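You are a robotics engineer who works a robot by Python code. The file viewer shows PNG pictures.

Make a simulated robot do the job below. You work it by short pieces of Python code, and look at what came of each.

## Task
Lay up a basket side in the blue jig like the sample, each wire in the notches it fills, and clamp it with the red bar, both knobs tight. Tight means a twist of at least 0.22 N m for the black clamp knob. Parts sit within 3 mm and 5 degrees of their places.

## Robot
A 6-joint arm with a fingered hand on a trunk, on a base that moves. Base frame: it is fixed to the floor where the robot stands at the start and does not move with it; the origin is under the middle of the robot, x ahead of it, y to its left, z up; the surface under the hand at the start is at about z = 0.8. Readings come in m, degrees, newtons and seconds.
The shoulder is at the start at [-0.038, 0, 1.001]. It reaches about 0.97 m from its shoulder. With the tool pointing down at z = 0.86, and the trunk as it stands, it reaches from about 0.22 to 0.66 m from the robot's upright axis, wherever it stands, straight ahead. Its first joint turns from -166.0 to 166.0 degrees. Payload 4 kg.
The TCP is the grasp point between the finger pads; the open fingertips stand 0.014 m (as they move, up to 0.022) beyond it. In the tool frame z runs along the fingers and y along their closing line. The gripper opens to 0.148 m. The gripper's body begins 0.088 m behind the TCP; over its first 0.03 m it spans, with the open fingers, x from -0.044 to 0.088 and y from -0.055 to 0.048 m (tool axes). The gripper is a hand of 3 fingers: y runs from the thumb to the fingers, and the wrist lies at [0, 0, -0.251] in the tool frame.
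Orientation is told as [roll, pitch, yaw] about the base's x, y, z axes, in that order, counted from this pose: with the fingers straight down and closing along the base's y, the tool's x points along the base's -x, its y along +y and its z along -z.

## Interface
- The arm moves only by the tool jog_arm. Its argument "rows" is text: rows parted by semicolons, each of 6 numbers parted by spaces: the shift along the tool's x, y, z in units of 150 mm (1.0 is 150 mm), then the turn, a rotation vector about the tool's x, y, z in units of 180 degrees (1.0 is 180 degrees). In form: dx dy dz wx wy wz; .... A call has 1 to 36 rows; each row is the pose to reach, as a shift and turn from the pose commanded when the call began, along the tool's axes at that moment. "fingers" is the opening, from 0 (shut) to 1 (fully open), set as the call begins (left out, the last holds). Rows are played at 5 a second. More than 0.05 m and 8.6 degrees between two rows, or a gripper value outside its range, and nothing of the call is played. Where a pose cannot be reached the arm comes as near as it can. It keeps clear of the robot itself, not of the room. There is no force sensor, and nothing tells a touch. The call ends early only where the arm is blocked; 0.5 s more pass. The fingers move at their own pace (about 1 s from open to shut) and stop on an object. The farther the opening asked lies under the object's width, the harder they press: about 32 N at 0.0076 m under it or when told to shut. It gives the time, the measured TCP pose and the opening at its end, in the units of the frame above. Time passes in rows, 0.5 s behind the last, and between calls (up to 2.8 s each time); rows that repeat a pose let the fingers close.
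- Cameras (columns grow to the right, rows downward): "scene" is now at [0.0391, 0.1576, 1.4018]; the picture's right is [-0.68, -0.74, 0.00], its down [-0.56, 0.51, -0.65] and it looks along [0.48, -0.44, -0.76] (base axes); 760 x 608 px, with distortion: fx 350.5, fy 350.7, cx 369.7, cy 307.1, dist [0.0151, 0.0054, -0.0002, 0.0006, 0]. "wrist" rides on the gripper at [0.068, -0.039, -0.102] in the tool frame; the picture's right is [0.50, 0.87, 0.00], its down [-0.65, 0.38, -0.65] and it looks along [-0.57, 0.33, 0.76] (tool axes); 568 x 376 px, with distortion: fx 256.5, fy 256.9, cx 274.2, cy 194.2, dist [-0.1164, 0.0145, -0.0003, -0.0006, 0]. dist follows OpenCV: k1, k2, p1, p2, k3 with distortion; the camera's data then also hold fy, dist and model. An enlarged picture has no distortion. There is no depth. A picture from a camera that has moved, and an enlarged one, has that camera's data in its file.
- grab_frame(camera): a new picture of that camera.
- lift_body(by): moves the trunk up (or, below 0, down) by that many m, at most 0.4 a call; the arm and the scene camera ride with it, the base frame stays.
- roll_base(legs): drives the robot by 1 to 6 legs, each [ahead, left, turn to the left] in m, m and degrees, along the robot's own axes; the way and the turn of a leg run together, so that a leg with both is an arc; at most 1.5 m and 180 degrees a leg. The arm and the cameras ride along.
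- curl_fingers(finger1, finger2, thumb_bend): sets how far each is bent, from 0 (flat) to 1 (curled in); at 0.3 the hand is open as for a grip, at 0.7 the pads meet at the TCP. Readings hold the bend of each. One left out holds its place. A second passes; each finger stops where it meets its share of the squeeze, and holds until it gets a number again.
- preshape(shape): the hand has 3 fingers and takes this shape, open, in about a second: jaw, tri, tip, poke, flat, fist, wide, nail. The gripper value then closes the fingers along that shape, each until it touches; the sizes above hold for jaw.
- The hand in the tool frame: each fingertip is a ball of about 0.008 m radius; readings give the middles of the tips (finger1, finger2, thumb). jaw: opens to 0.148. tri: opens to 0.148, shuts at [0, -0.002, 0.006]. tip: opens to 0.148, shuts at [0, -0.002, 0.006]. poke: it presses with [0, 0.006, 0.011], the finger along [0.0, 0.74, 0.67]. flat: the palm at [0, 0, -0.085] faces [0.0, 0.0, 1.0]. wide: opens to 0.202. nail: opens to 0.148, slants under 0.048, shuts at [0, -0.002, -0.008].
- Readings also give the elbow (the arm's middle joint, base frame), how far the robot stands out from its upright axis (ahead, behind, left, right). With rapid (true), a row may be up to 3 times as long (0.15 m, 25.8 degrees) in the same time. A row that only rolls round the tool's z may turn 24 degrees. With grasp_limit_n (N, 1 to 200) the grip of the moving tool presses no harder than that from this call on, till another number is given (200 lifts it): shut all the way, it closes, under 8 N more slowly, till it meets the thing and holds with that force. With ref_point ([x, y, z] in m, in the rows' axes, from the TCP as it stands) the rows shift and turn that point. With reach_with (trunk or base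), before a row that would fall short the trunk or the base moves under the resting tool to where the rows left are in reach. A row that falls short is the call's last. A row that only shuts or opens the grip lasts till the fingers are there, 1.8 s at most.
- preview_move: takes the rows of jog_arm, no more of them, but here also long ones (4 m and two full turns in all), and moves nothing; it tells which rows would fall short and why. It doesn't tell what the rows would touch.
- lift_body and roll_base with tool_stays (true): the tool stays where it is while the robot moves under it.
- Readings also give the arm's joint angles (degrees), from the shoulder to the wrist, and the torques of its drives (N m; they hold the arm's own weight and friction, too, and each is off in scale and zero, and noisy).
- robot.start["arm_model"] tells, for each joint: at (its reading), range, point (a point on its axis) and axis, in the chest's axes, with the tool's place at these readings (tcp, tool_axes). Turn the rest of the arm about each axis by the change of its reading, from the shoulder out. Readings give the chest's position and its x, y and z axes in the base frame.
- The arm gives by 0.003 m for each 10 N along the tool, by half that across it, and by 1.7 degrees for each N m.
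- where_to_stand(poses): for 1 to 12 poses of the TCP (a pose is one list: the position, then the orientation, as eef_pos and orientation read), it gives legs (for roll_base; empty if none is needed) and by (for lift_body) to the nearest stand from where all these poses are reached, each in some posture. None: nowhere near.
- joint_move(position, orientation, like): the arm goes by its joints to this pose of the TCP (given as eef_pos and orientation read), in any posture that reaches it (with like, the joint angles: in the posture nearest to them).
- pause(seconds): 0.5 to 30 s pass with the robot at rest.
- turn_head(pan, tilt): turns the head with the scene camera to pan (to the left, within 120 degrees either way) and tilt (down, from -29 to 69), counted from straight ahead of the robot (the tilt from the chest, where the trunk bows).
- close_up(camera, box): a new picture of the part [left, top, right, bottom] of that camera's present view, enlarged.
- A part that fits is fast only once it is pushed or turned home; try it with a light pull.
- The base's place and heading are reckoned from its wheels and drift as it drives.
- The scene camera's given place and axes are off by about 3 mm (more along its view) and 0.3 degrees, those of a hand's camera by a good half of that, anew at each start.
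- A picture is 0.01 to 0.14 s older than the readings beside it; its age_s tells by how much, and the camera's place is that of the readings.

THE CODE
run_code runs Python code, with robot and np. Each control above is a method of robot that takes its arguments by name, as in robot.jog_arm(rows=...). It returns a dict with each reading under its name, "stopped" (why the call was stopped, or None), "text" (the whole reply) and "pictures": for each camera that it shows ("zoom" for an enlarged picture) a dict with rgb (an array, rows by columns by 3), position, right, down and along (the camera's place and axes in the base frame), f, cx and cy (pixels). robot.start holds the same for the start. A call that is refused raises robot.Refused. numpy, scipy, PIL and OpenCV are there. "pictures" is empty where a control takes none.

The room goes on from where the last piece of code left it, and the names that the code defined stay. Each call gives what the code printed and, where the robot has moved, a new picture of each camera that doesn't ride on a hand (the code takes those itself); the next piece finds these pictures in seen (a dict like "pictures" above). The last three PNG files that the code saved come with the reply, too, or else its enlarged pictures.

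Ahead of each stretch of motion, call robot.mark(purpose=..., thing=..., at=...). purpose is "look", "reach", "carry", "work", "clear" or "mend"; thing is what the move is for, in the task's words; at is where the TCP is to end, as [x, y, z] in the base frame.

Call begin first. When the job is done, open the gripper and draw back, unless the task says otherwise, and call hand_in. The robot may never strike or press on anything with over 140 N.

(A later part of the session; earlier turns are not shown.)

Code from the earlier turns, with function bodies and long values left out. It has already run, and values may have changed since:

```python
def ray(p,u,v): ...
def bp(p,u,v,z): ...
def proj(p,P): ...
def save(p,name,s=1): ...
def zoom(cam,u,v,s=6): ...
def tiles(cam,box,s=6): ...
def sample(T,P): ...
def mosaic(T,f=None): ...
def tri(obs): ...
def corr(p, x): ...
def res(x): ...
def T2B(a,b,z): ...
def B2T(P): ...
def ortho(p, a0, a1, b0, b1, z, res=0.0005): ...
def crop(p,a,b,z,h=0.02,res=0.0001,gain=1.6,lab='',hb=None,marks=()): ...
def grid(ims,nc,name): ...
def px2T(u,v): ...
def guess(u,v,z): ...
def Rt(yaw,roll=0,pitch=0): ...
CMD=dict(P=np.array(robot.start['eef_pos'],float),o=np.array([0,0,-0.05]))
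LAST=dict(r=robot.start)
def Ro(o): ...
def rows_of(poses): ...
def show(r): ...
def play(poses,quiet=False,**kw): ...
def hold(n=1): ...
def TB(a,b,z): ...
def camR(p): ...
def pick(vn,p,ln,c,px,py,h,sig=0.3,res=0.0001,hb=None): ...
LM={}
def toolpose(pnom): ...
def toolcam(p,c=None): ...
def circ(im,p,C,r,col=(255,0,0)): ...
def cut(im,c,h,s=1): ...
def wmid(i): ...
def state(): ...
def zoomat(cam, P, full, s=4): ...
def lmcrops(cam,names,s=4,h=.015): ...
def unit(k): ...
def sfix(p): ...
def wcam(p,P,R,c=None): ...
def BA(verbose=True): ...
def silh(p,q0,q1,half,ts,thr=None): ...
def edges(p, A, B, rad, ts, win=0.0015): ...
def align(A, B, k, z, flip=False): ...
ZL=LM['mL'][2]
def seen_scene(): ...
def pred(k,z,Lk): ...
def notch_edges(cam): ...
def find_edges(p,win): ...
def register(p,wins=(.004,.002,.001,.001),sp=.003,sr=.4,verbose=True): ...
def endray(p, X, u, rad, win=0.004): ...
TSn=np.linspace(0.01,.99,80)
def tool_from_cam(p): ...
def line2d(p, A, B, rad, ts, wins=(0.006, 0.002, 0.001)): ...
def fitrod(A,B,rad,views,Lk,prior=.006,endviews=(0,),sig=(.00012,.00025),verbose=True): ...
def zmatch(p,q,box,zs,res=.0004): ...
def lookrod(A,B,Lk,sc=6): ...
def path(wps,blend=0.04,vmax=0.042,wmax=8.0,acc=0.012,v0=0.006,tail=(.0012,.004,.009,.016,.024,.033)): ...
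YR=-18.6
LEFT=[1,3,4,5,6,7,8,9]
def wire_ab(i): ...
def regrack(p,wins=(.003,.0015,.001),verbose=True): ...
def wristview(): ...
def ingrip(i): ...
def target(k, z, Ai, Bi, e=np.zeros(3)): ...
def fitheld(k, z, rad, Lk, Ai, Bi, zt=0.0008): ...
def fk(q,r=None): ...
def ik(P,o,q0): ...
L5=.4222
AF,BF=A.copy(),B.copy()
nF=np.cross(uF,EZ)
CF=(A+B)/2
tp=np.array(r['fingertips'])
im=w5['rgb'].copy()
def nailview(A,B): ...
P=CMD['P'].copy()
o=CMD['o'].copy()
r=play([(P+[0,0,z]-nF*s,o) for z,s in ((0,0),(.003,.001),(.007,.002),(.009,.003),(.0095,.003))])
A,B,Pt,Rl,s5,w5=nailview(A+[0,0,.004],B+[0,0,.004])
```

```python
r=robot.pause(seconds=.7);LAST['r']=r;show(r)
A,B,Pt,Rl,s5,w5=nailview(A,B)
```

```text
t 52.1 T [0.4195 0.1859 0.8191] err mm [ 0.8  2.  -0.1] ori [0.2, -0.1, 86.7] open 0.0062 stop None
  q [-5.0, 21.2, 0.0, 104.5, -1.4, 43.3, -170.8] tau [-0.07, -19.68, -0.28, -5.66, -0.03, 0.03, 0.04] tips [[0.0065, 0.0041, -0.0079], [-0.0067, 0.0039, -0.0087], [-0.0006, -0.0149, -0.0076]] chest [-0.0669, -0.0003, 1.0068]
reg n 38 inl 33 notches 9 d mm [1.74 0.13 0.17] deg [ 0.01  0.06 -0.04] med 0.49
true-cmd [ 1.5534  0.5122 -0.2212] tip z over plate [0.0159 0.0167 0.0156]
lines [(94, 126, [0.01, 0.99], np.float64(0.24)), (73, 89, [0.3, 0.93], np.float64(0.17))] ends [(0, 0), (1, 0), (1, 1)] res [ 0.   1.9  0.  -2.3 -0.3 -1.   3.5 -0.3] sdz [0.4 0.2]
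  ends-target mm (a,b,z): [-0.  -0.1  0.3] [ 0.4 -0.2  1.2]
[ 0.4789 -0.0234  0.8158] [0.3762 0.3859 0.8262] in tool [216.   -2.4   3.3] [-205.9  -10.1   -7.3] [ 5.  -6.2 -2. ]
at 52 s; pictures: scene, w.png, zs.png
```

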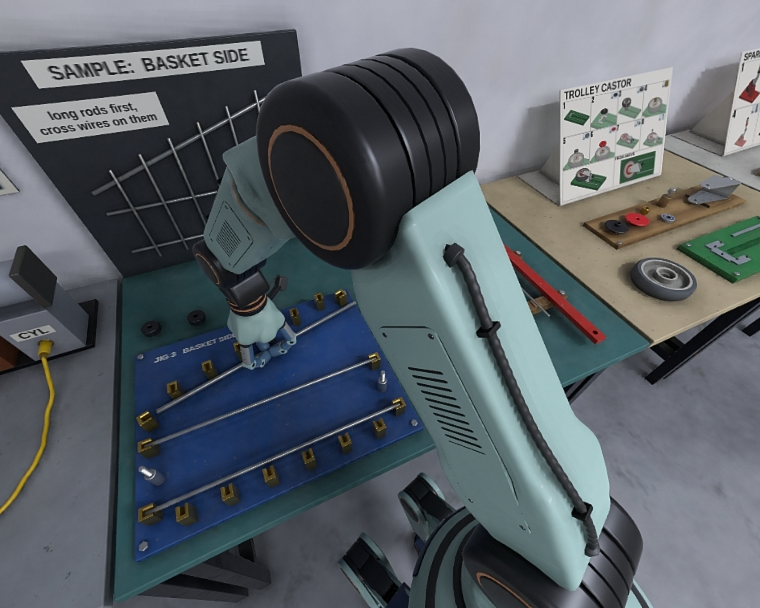

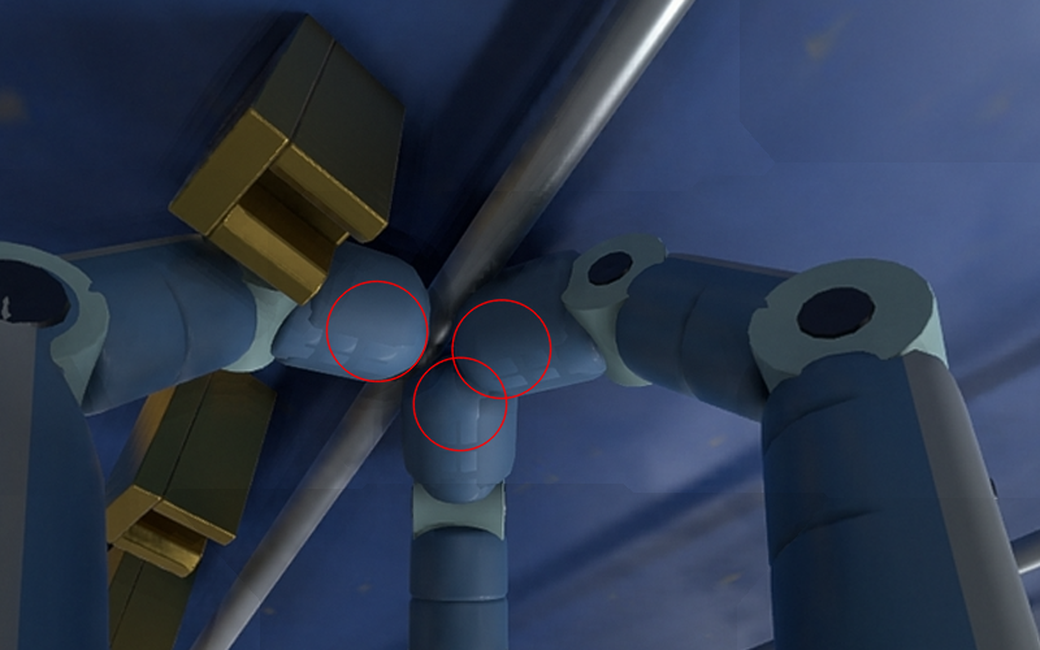

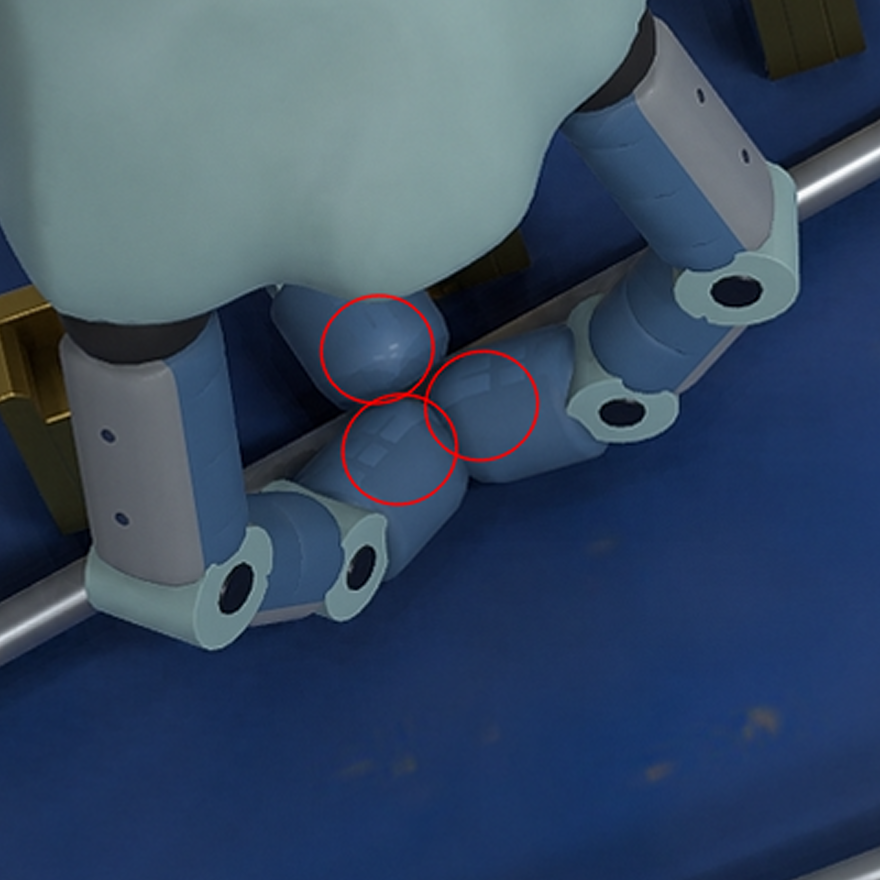

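```python
P=CMD['P'].copy();o=CMD['o'].copy()
r=play([(P+[0,0,z],o) for z in (.002,.006,.009,.010)])
A,B,Pt,Rl,s5,w5=nailview(A+[0,0,.005],B+[0,0,.015])
```

```text
t 53.2 T [0.4192 0.1843 0.8294] err mm [0.5 0.4 0.2] ori [0.2, -0.1, 86.7] open 0.0061 stop None
  q [-5.1, 20.1, 0.0, 104.4, -1.4, 44.5, -170.7] tau [-0.23, -19.88, 0.01, -5.79, -0.16, 0.11, 0.07] tips [[0.0065, 0.0041, -0.0079], [-0.0067, 0.0039, -0.0087], [-0.0006, -0.0149, -0.0076]] chest [-0.067, -0.0003, 1.0068]
reg n 33 inl 29 notches 8 d mm [ 2.21  0.14 -1.95] deg [-0.41  0.2  -0.09] med 0.65
true-cmd [ 1.28    0.8422 -1.7636] tip z over plate [0.0243 0.0252 0.024 ]
lines [(109, 121, [0.01, 0.99], np.float64(0.21)), (70, 80, [0.3, 0.87], np.float64(0.04))] ends [(0, 0), (1, 0), (1, 1)] res [-0.2 -0.3  1.   0.2  1.3 -1.  -0.5  1.4] sdz [0.4 0.3]
  ends-target mm (a,b,z): [ 0.3 -0.7 -2.8] [-0.6 -0.9  0.6]
[ 0.4791 -0.024   0.818 ] [0.3756 0.385  0.8418] in tool [217.1  -2.2   8.3] [-204.9   -9.8  -13.3] [ 6.1 -6.  -2.5]
at 53 s; pictures: scene, w.png, zs.png
```

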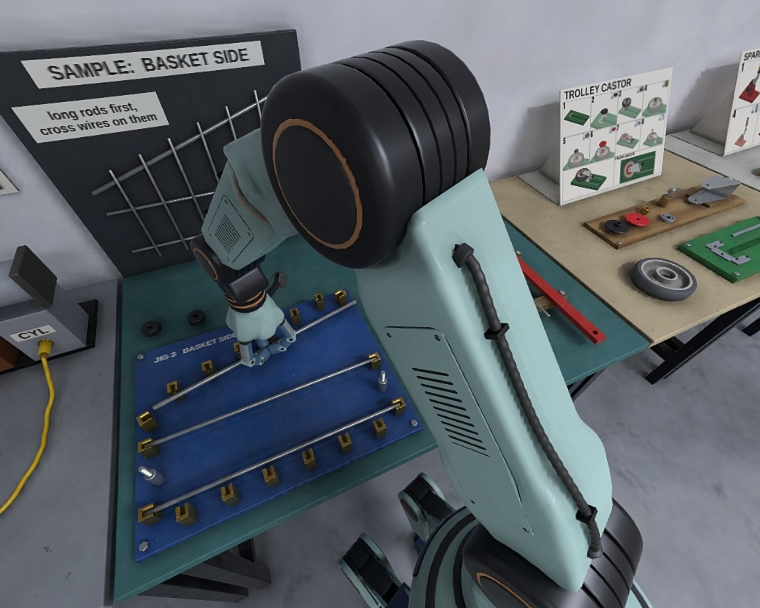

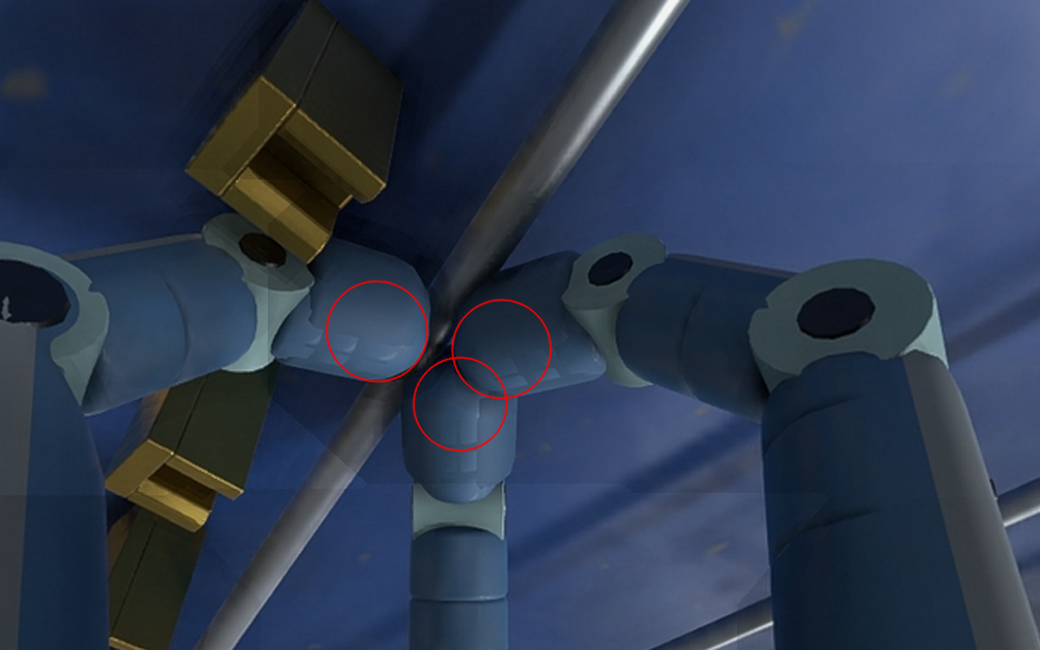

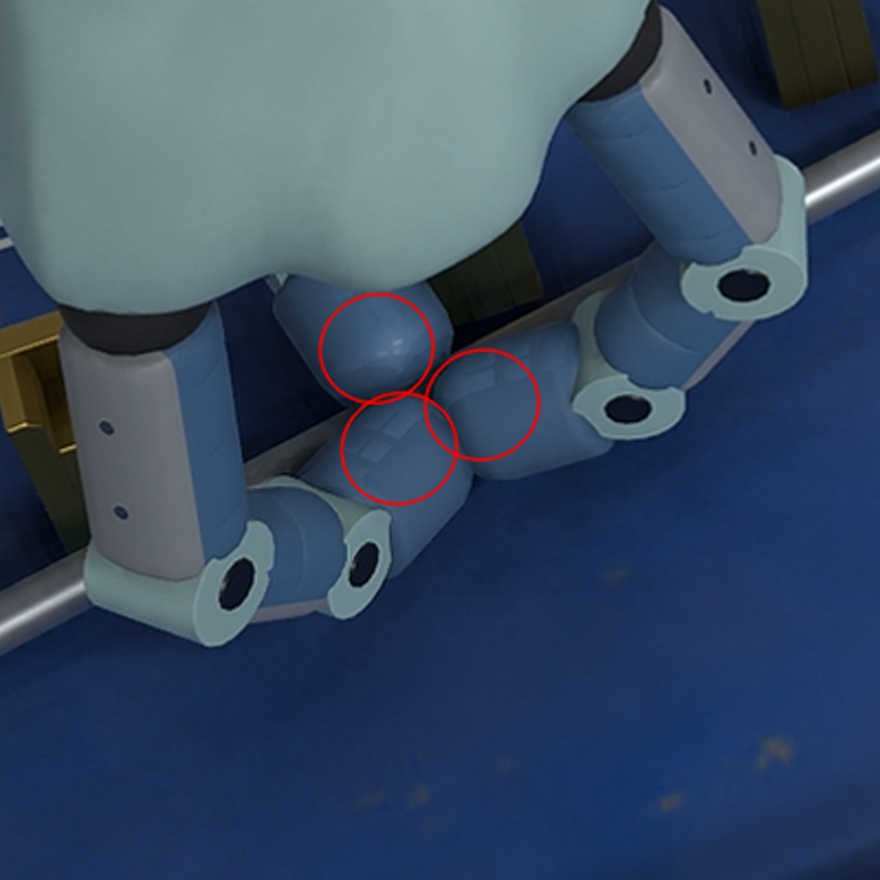

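```python
Ai,Bi=Rl.T@(A-Pt),Rl.T@(B-Pt)
P2,o2=align(A,B,'diag',ZL+.012);print(B2T(P2),o2)
P1=np.r_[CMD['P'][:2],P2[2]+.001];o1=np.array([o2[0],o2[1],CMD['o'][2]])
pp=path([(P1,o1),(P2,o2)],blend=.006,vmax=.008,wmax=1.5,v0=.003,acc=.003,tail=(.001,.003,.006));print(len(pp),robot.preview_move(rows=rows_of(pp))['text'])
r=play(pp)
A1,B1=pred('diag',ZL+.012,L5)
A,B,Pt,Rl,s5,w5=nailview(A1,B1)
grid([crop(s5,*B2T(X),h=.02,lab='end') for X in (B1,A1)],2,'c1.png')
```

```text
[0.4202 0.2049 0.8525] [-0.0679  3.2282 90.6521]
9 every row is in reach
fingertips at the last pose, as now bent (base frame): [[0.46, 0.055, 0.86], [0.459, 0.069, 0.86], [0.478, 0.062, 0.86]]
t 55.3 T [0.4194 0.2063 0.852 ] err mm [-0.8  1.4 -0.5] ori [0.0, 3.1, 90.5] open 0.0061 stop None
  q [-9.2, 19.5, 0.0, 101.0, -6.6, 49.1, -167.2] tau [-0.25, -19.6, -0.22, -5.96, -0.06, -0.06, 0.09] tips [[0.0065, 0.0041, -0.0079], [-0.0067, 0.0039, -0.0087], [0.0003, -0.015, -0.008]] chest [-0.067, -0.0003, 1.0068]
reg n 42 inl 36 notches 8 d mm [ 1.11  0.59 -0.2 ] deg [-0.02 -0.03  0.06] med 0.6
true-cmd [ 1.0142  1.1376 -0.5477] tip z over plate [0.0492 0.0493 0.049 ]
lines [(89, 92, [0.01, 0.99], np.float64(0.17)), (69, 81, [0.3, 0.84], np.float64(0.05))] ends [(0, 0), (1, 0)] res [-0.1 -0.   0.3 -0.   0.4 -0.4  0.5] sdz [0.4 0.3]
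  ends-target mm (a,b,z): [-2.5  0.2 -0.3] [1.3 1.5 1.8]
[0.493  0.0019 0.8532] [0.3641 0.404  0.8552] in tool [216.1  -1.   11. ] [-205.3  -10.8  -14.8] [ 5.4 -5.9 -1.9]
at 55 s; pictures: scene, w.png, zs.png, c1.png
```

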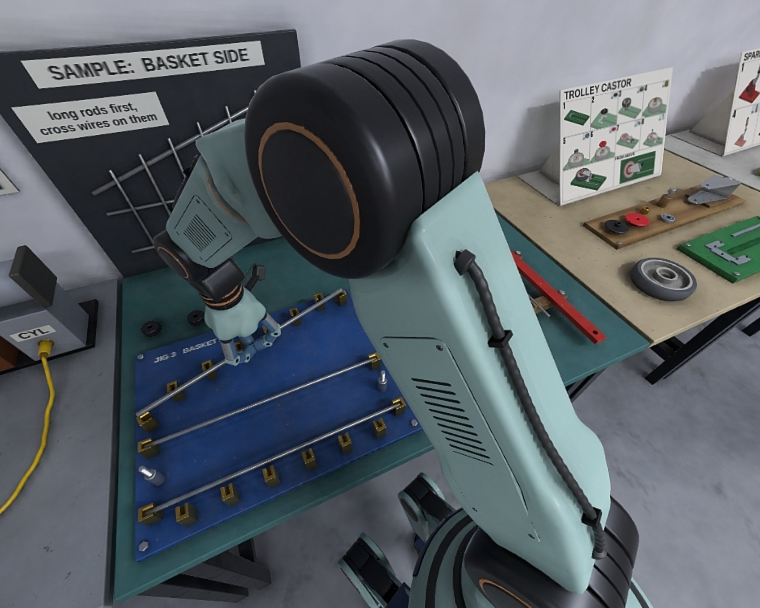

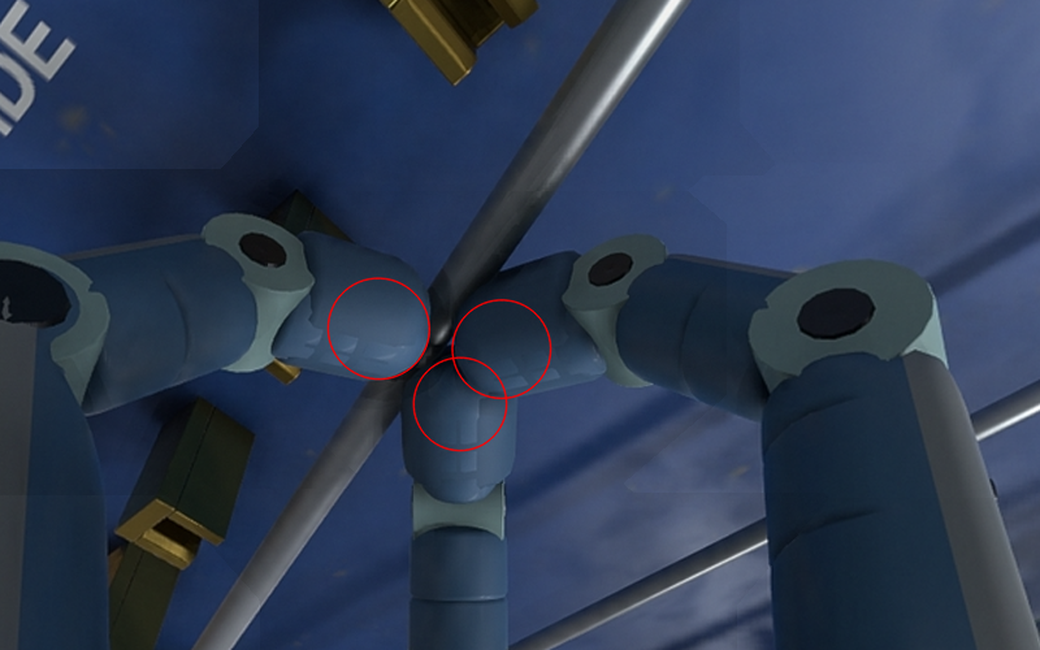

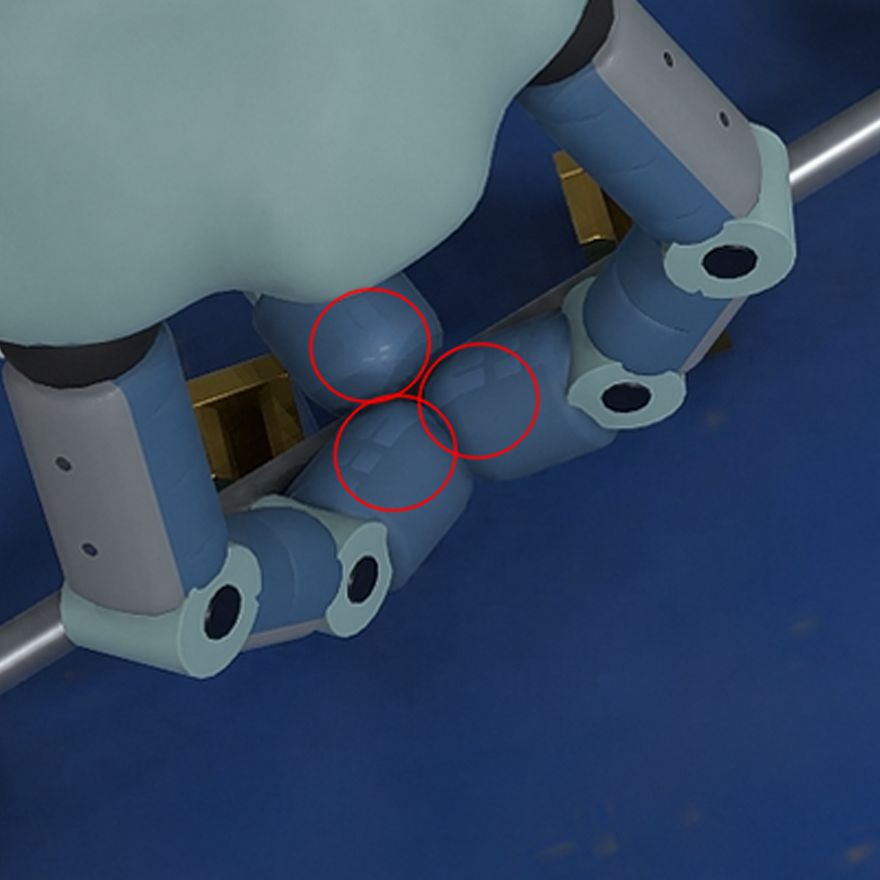

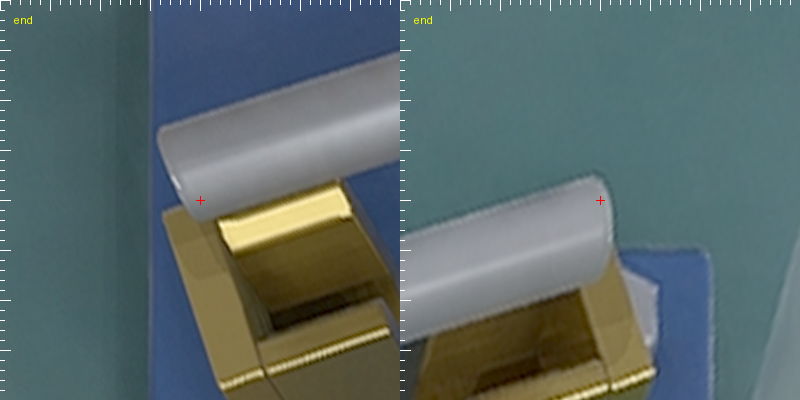

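```python
uD=TB(*LM['dL'])-TB(*LM['dR']);uD/=np.linalg.norm(uD)
P1,o1=align(A,B,'diag',ZL+.007);P2,o2=align(A,B,'diag',.837);P1-=uD*.0007;P2-=uD*.0007;print(B2T(P1),o1,B2T(P2))
r=play(path([(P1,o1),(P2,o2)],blend=.002,vmax=.005,wmax=.6,v0=.003,acc=.002,tail=(.0012,.003)))
A1,B1=pred('diag',.835,L5)
A,B,Pt,Rl,s5,w5=nailview(A1,B1)
grid([crop(s5,*B2T(X)[:2],ZL,h=.02,lab='end') for X in (B1,A1)],2,'c1.png')
```

```text
[0.421  0.2033 0.8468] [-0.0625  3.5071 91.1907] [0.421  0.2033 0.8353]
t 56.7 T [0.4219 0.2048 0.8354] err mm [0.9 1.5 0.1] ori [0.0, 3.2, 91.1] open 0.0061 stop None
  q [-8.8, 21.0, 0.0, 101.7, -6.7, 46.8, -167.9] tau [-0.55, -19.71, -0.4, -6.36, -0.16, 0.02, 0.09] tips [[0.0065, 0.0041, -0.0079], [-0.0067, 0.0039, -0.0087], [0.0003, -0.015, -0.008]] chest [-0.067, -0.0003, 1.0068]
reg n 40 inl 37 notches 7 d mm [ 0.87 -0.59  0.58] deg [-0.18 -0.18  0.01] med 0.45
true-cmd [0.7635 0.4216 0.4271] tip z over plate [0.033  0.033  0.0327]
lines [(92, 106, [0.05, 0.97], np.float64(0.22)), (62, 88, [0.3, 0.85], np.float64(0.1))] ends [(0, 0), (1, 0)] res [ 0.   0.  -0.  -0.1 -0.   0.  -0. ] sdz [0.4 0.3]
  ends-target mm (a,b,z): [ 0.1 -1.1  0.6] [ 0.1 -1.1  6.2]
[0.4956 0.0006 0.8356] [0.3629 0.4014 0.8412] in tool [215.7  -1.5  12.4] [-205.3  -10.8  -17.3] [ 5.2 -6.1 -2.4]
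at 57 s; pictures: scene, w.png, zs.png, c1.png
```

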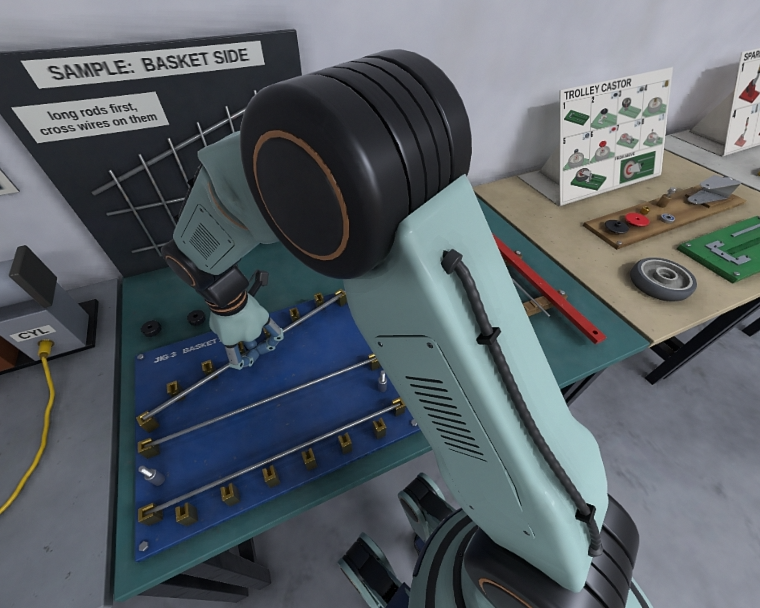

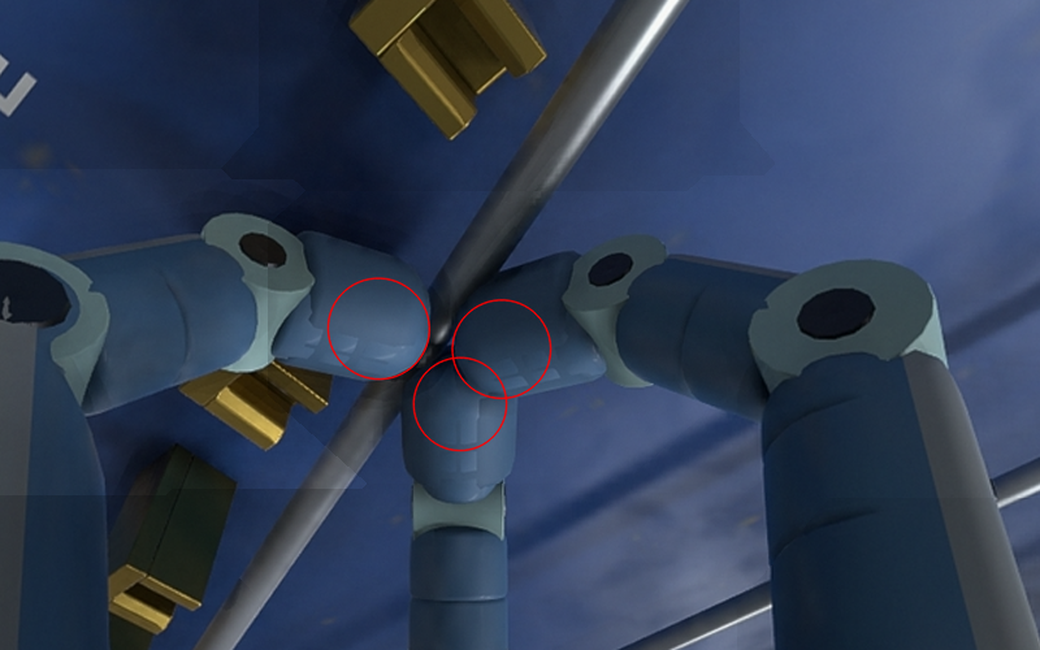

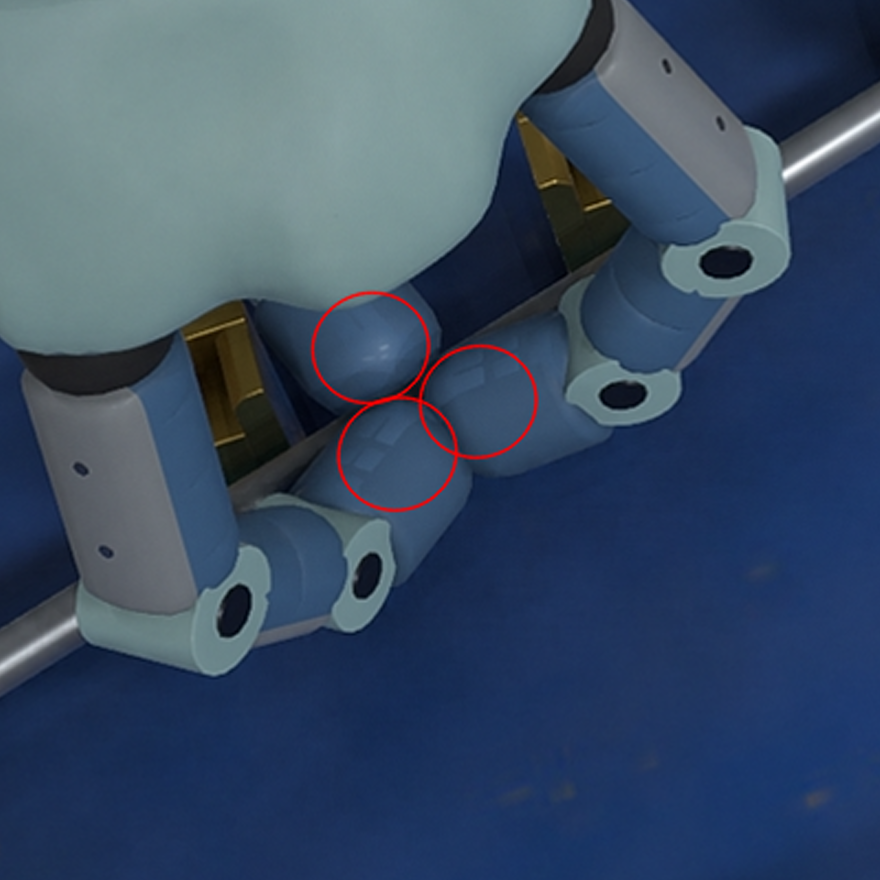

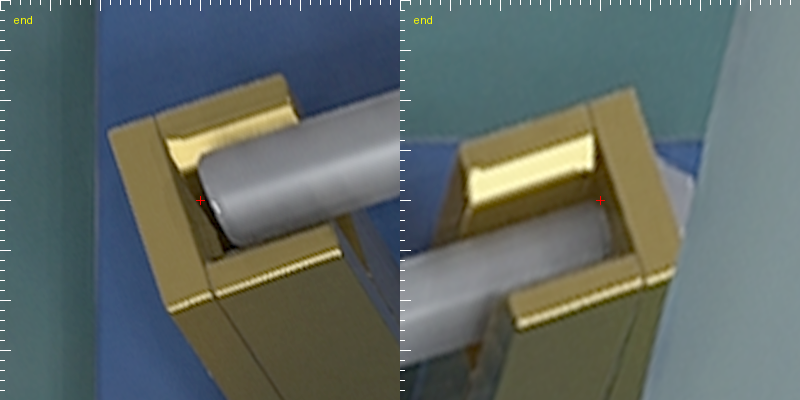

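```python
P=CMD['P'].copy();o=CMD['o'].copy()
r=play([(P-[0,0,.0015],o),(P-[0,0,.0025],o)])
robot.mark(purpose='clear',thing='thick long rod',at=list(CMD['P']))
r=play(hold(1),fingers=.028/.148)
A,B,Pt,Rl,s5,w5=nailview(A1,B1)
grid([crop(s5,*B2T(X)[:2],ZL,h=.02,lab='end') for X in (B1,A1)],2,'c1.png')
```

```text
t 57.4 T [0.4209 0.2041 0.8334] err mm [-0.1  0.8  0.6] ori [0.0, 3.2, 91.1] open 0.0061 stop None
  q [-8.8, 21.1, 0.0, 101.9, -6.8, 46.4, -167.8] tau [-0.78, -19.04, -0.16, -6.09, -0.06, 0.13, 0.11] tips [[0.0065, 0.0041, -0.0079], [-0.0067, 0.0039, -0.0087], [0.0003, -0.0154, -0.0075]] chest [-0.0669, -0.0003, 1.0068]
t 58.5 T [0.4208 0.2041 0.8334] err mm [-0.2  0.8  0.6] ori [0.0, 3.2, 91.1] open 0.0278 stop None
  q [-8.8, 21.1, 0.0, 101.9, -6.8, 46.4, -167.8] tau [-0.15, -18.92, -0.54, -5.61, -0.12, 0.04, 0.05] tips [[0.0196, 0.0112, -0.008], [-0.0196, 0.0115, -0.0081], [-0.0002, -0.022, -0.0081]] chest [-0.067, -0.0003, 1.0068]
reg n 43 inl 40 notches 8 d mm [ 0.27 -0.55 -0.18] deg [-0.18 -0.2   0.01] med 0.53
true-cmd [ 0.2027  0.5159 -0.3371] tip z over plate [0.0305 0.0284 0.0296]
lines [(109, 122, [0.01, 0.99], np.float64(0.21)), (85, 96, [0.3, 0.89], np.float64(0.07))] ends [(0, 0), (1, 0), (1, 1)] res [ 0.1  0.6 -0.3 -0.7 -0.6  0.2  1.1 -0.7] sdz [0.4 0.3]
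  ends-target mm (a,b,z): [-0.5 -0.7  0.3] [-0.2 -0.8 -0.3]
[0.495  0.001  0.8353] [0.3626 0.4017 0.8347] in tool [215.6  -1.6   9.4] [-205.6  -11.   -14. ] [ 5.  -6.3 -2.3]
at 59 s; pictures: scene, w.png, zs.png, c1.png
```

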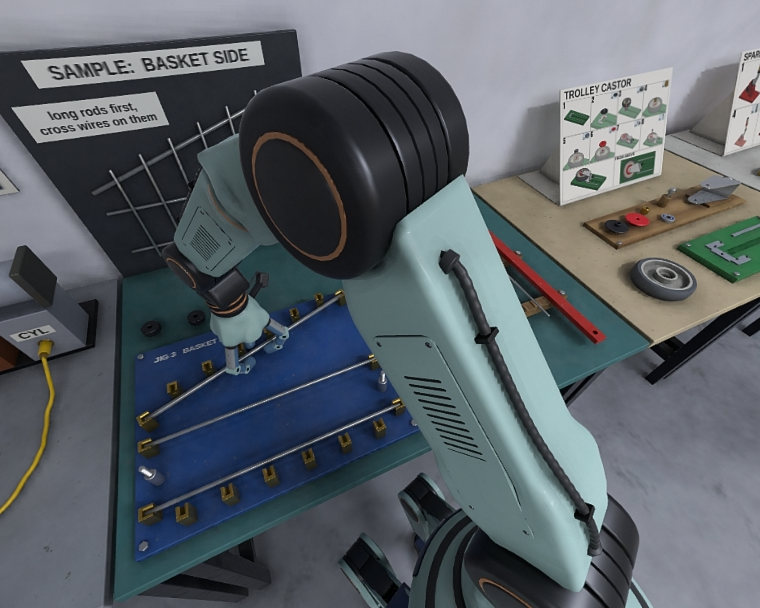

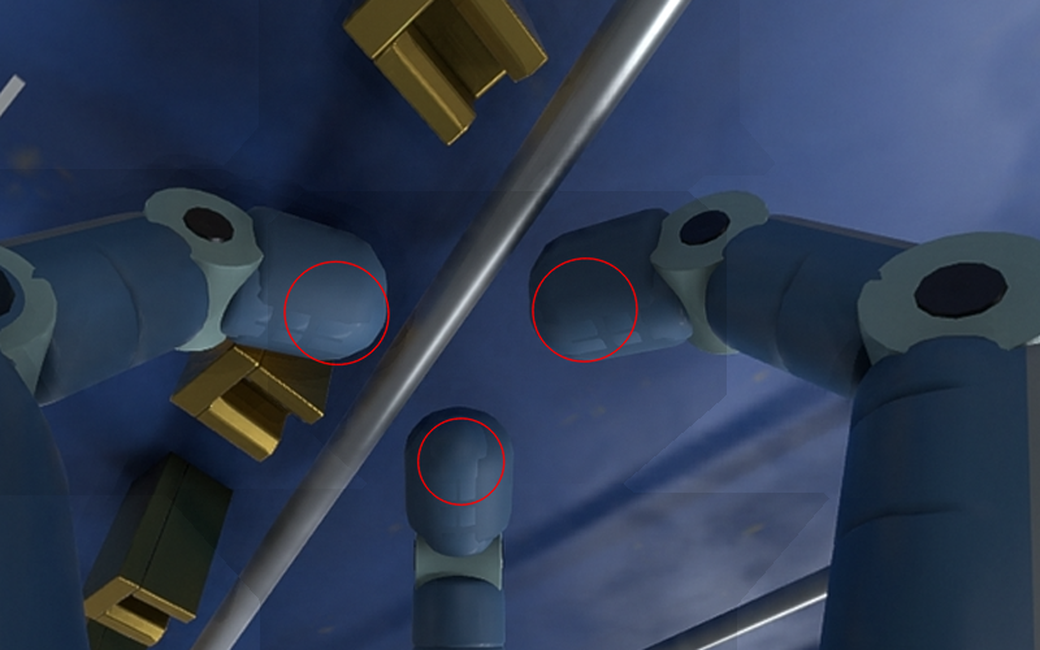

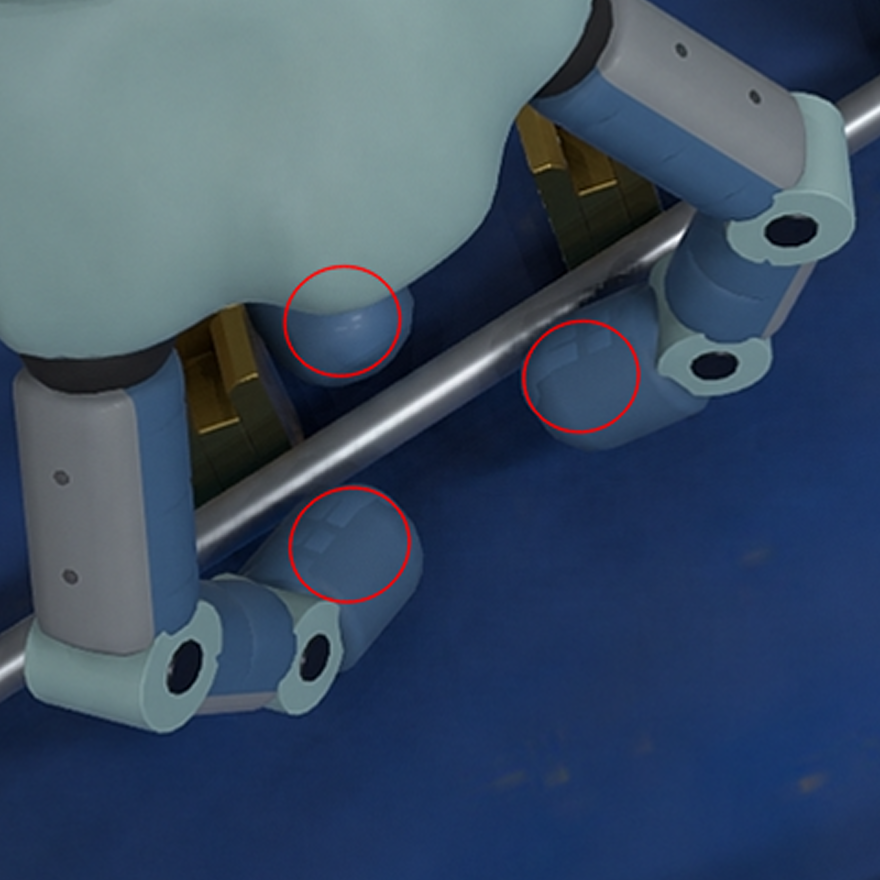

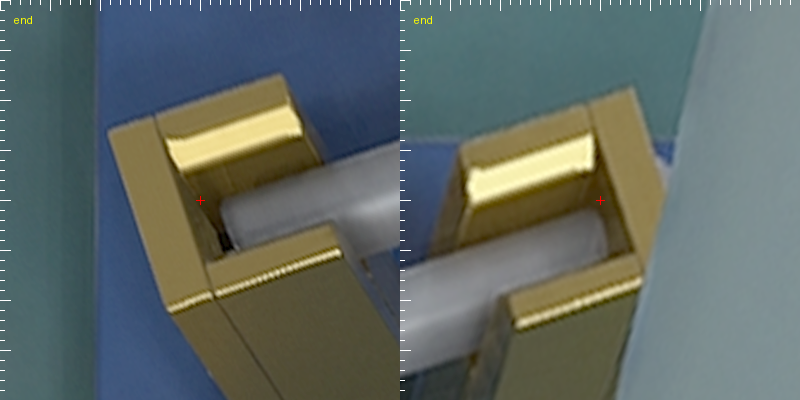

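```python
def reach_wire(i,zc=.885,fingers=None):
    m=wmid(i);G=TB(m[0]-.0002,m[1]+.0046,m[2]-.0035+.0008)
    robot.mark(purpose='reach',thing='cross wire',at=list(G))
    P=CMD['P'].copy();kw={} if fingers is None else dict(fingers=fingers)
    pp=path([(np.r_[P[:2],zc+.01],CMD['o']),(np.r_[G[:2],zc+.01],YR),(G,YR)],blend=.045)
    r=play(pp,**kw);return ingrip(i)
w6,Pt,Rl=reach_wire(1);save(w6,'w.png',.8)
```

```text
t 63.2 T [ 0.3859 -0.0879  0.8199] err mm [ 0.8  0.9 -1. ] ori [0.0, -0.3, -18.4] open 0.0279 stop None
  q [30.3, 14.8, 0.0, 118.7, 9.7, 37.0, -109.2] tau [1.79, -15.96, -0.29, -5.08, -0.05, 0.04, 0.02] tips [[0.0196, 0.0112, -0.008], [-0.0196, 0.0115, -0.0081], [-0.0002, -0.022, -0.0081]] chest [-0.067, -0.0003, 1.0068]
rack n 70 inl 69 ends [ 0.4 -0.3] med 0.35
true-cmd mm [ 0.2  0.8 -0.8] rot [ 0.02 -0.22  0.2 ] wire mid in tool mm [-0.  -5.4 -3.5]
at 63 s; pictures: scene, w.png
```

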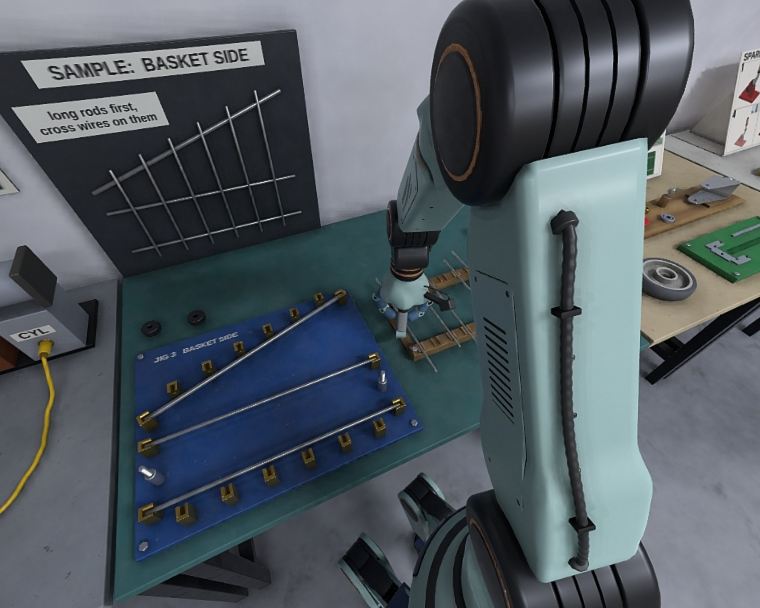

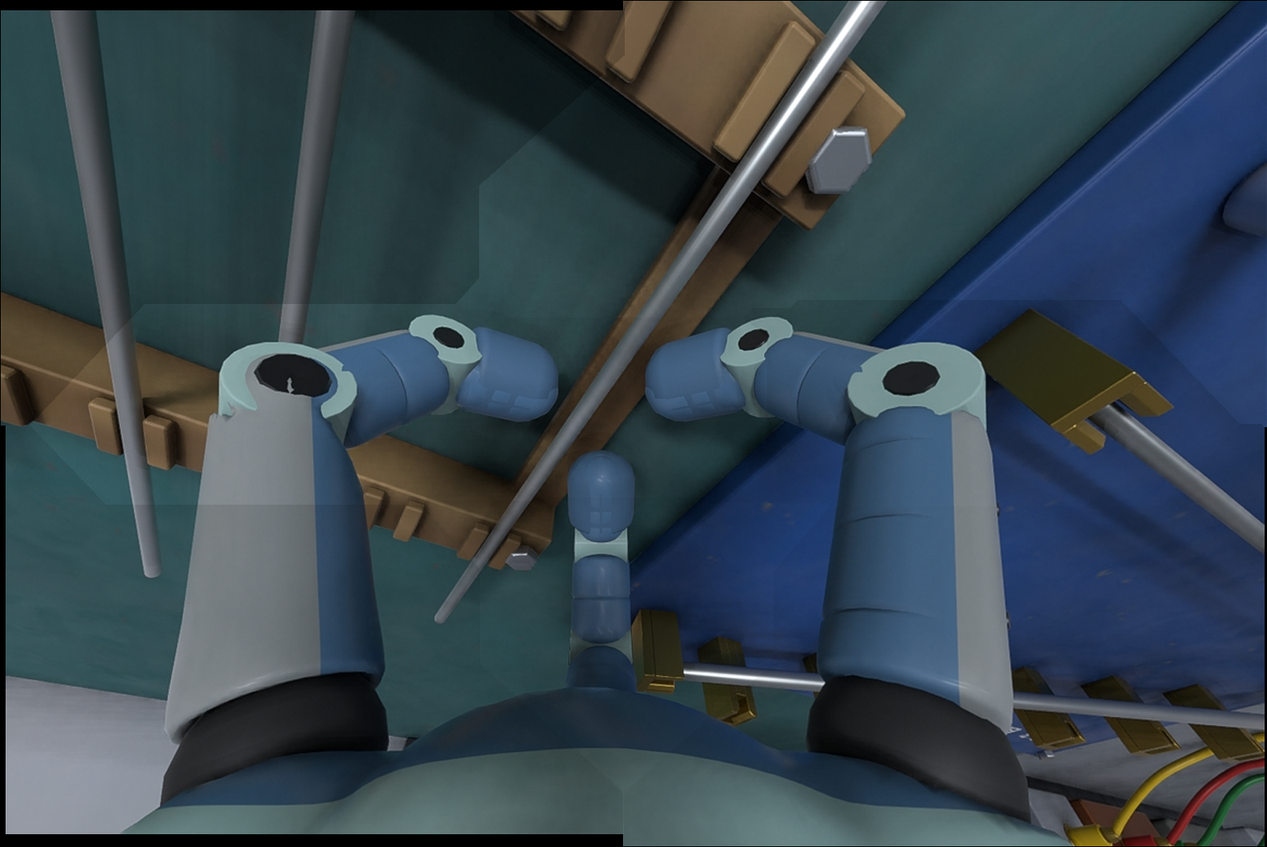

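```python
def wlen(i): return np.linalg.norm(LM[f'w{i}f']-LM[f'w{i}n'])
def inhand_rack(i,dz):
    w=regrack(wristview());Pt,Rl=tool_from_cam(w);A0,B0=wire_ab(i);full=sfix(seen_scene())
    s=sfix(mosaic([zoom('scene',*proj(full,A0+(B0-A0)*t+[0,0,dz])[0],6) for t in (.15,.85)],2100))
    A,B=fitrod(A0+[0,0,dz],B0+[0,0,dz],.0025,[(s,TSn),(w,TSn)],wlen(i),endviews=(0,1))
    Ai,Bi=Rl.T@(A-Pt),Rl.T@(B-Pt);print('true-cmd',np.round(B2T(Pt-CMD['P'])*1e3,1),'in tool',np.round(Ai*1e3,1),np.round(Bi*1e3,1),np.round((Ai+Bi)*500,1))
    im=w['rgb'].copy();[circ(im,w,Pt+Rl@np.array(t),.008) for t in LAST['r']['fingertips']];save(im[250:750,400:1200],'w.png',1.2)
    return Ai,Bi
r=play(hold(1),fingers=0,grasp_limit_n=5)
LEFT.remove(1)
Ai,Bi=inhand_rack(1,0)
c,yw,_=unit('c3')
robot.mark(purpose='carry',thing='cross wire',at=list(TB(c[0],c[1]+.005,.839)))
P=CMD['P'].copy();o=CMD['o'].copy()
r=play([(P+[0,0,z],o) for z in (.003,.009,.013,.014)])
Ai,Bi=inhand_rack(1,.013)
```

```text
t 65.2 T [ 0.386  -0.088   0.8199] err mm [ 0.9  0.8 -1. ] ori [0.0, -0.3, -18.4] open 0.0036 stop None
  q [30.3, 14.8, 0.0, 118.7, 9.6, 36.9, -109.1] tau [1.43, -14.44, -0.31, -4.18, 0.09, 0.0, 0.0] tips [[0.0057, 0.0029, -0.0086], [-0.0078, 0.0047, -0.0083], [0.0004, -0.0118, -0.0077]] chest [-0.0671, -0.0003, 1.0068]
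rack n 60 inl 58 ends [0.1] med 0.25
lines [(50, 53, [0.01, 0.98], np.float64(0.14)), (29, 65, [0.18, 0.99], np.float64(0.05))] ends [(0, 0), (1, 0), (1, 1)] res [-0.6  1.1  2.  -3.3 -2.6  3.2 -0.2 -3. ] sdz [0.4 0.3]
  ends-target mm (a,b,z): [ 3.7 -4.2 -8.5] [ 2.7 -0.6 -1.5]
true-cmd [ 0.4  0.7 -0.7] in tool [133.4  -9.1   4.7] [-139.3   -6.2   -1.5] [-3.  -7.6  1.6]
t 66.2 T [ 0.3849 -0.0878  0.8335] err mm [-0.2  1.  -1.4] ori [0.0, -0.3, -18.3] open 0.0028 stop None
  q [30.3, 13.2, 0.0, 118.3, 9.2, 38.9, -108.7] tau [1.21, -15.39, -0.4, -5.28, -0.04, 0.11, 0.06] tips [[0.0057, 0.0029, -0.0086], [-0.0078, 0.0047, -0.0083], [0.0004, -0.0118, -0.0077]] chest [-0.067, -0.0002, 1.0068]
rack n 60 inl 59 ends [0.1] med 0.24
lines [(42, 44, [0.01, 0.99], np.float64(0.06)), (38, 41, [0.46, 0.98], np.float64(0.08))] ends [(0, 0), (1, 0)] res [-0.1  0.2  0.6 -0.9 -0.5  0.6 -0.6] sdz [0.6 0.3]
  ends-target mm (a,b,z): [ 1.3 -3.6 -1.1] [ 1.   4.4 -4.2]
true-cmd [ 1.2  1.5 -1.8] in tool [136.5  -9.4  -2.7] [-136.8   -1.9    0.9] [-0.1 -5.7 -0.9]
at 66 s; pictures: scene, w.png
```

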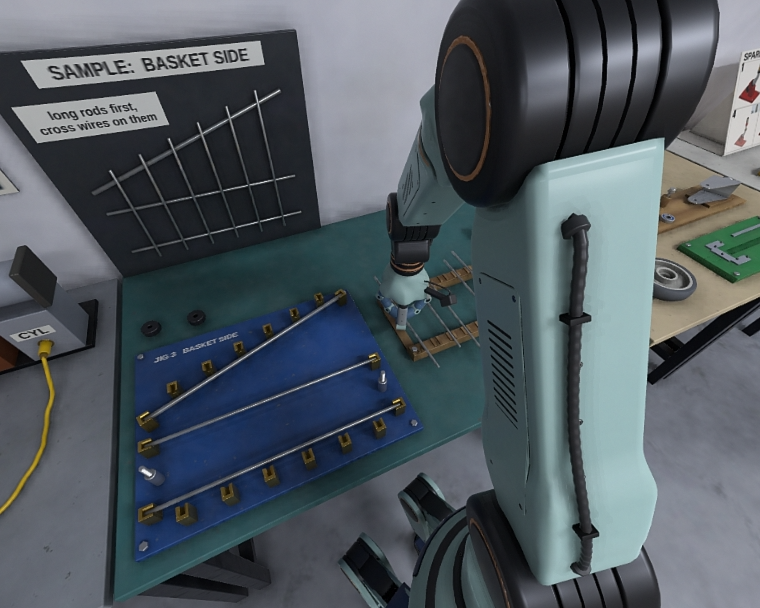

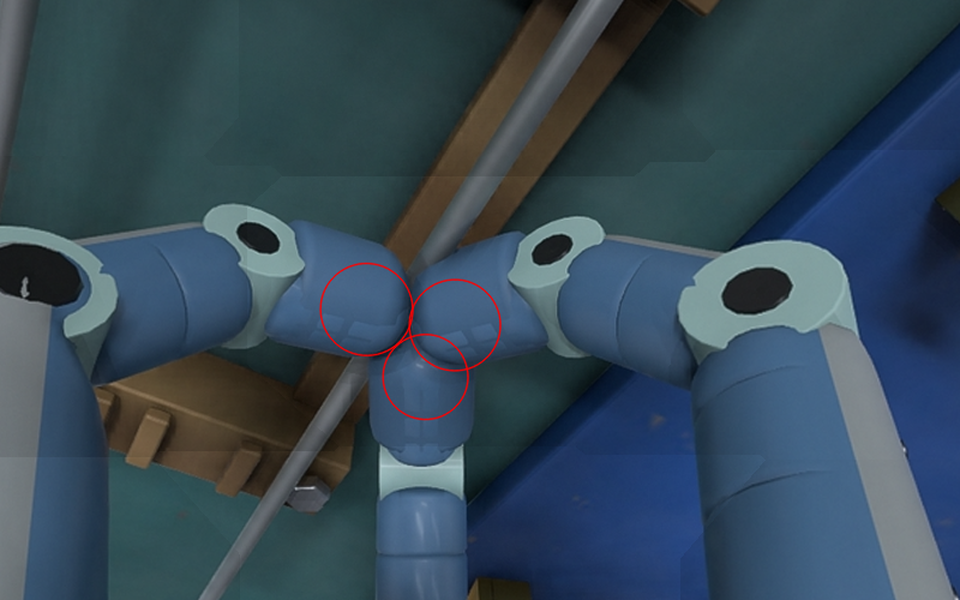

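```python
z0=zoom('wrist',272,170,2.5)
r=robot.pause(seconds=.8);LAST['r']=r;show(r)
z1=zoom('wrist',272,170,2.5)
Ai,Bi=inhand_rack(1,.012)
for z in (z0,z1):
    l=line2d(toolcam(z),Ai,Bi,.0025,np.linspace(.2,.9,100));print(l['n'],l['t'],(l['A']-Ai)*1e3,(l['B']-Bi)*1e3)
Zs=sfix(zoom('scene',405,310));save(Zs,'zs.png',1.4)
```

```text
t 67.0 T [ 0.3849 -0.0878  0.8333] err mm [-0.1  1.  -1.6] ori [0.0, -0.3, -18.4] open 0.0028 stop None
  q [30.3, 13.2, 0.0, 118.3, 9.3, 38.9, -108.7] tau [1.17, -15.84, -0.45, -4.87, -0.02, 0.04, 0.06] tips [[0.0057, 0.0029, -0.0086], [-0.0078, 0.0047, -0.0083], [0.0004, -0.0118, -0.0077]] chest [-0.067, -0.0003, 1.0068]
rack n 61 inl 60 ends [0.1] med 0.19
lines [(42, 44, [0.01, 0.99], np.float64(0.04)), (40, 42, [0.17, 0.98], np.float64(0.1))] ends [(0, 0), (1, 0)] res [ 0. -0. -0.  0.  0. -0.  0.] sdz [0.4 0.3]
  ends-target mm (a,b,z): [ 0.7 -2.7  2.2] [ 0.6  4.3 -2.6]
true-cmd [ 1.2  1.5 -1.6] in tool [137.1  -8.5  -4.7] [-136.4   -2.     0.6] [ 0.3 -5.3 -2. ]
51 (np.float64(0.32727272727272727), np.float64(0.709090909090909)) [ 0.0785  4.4443 -1.3971] [ 0.0916  5.2024 -1.6293]
50 (np.float64(0.32727272727272727), np.float64(0.709090909090909)) [ 0.0776  4.3256 -1.3708] [ 0.0906  5.1905 -1.6167]
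at 67 s; pictures: scene, w.png, zs.png
```

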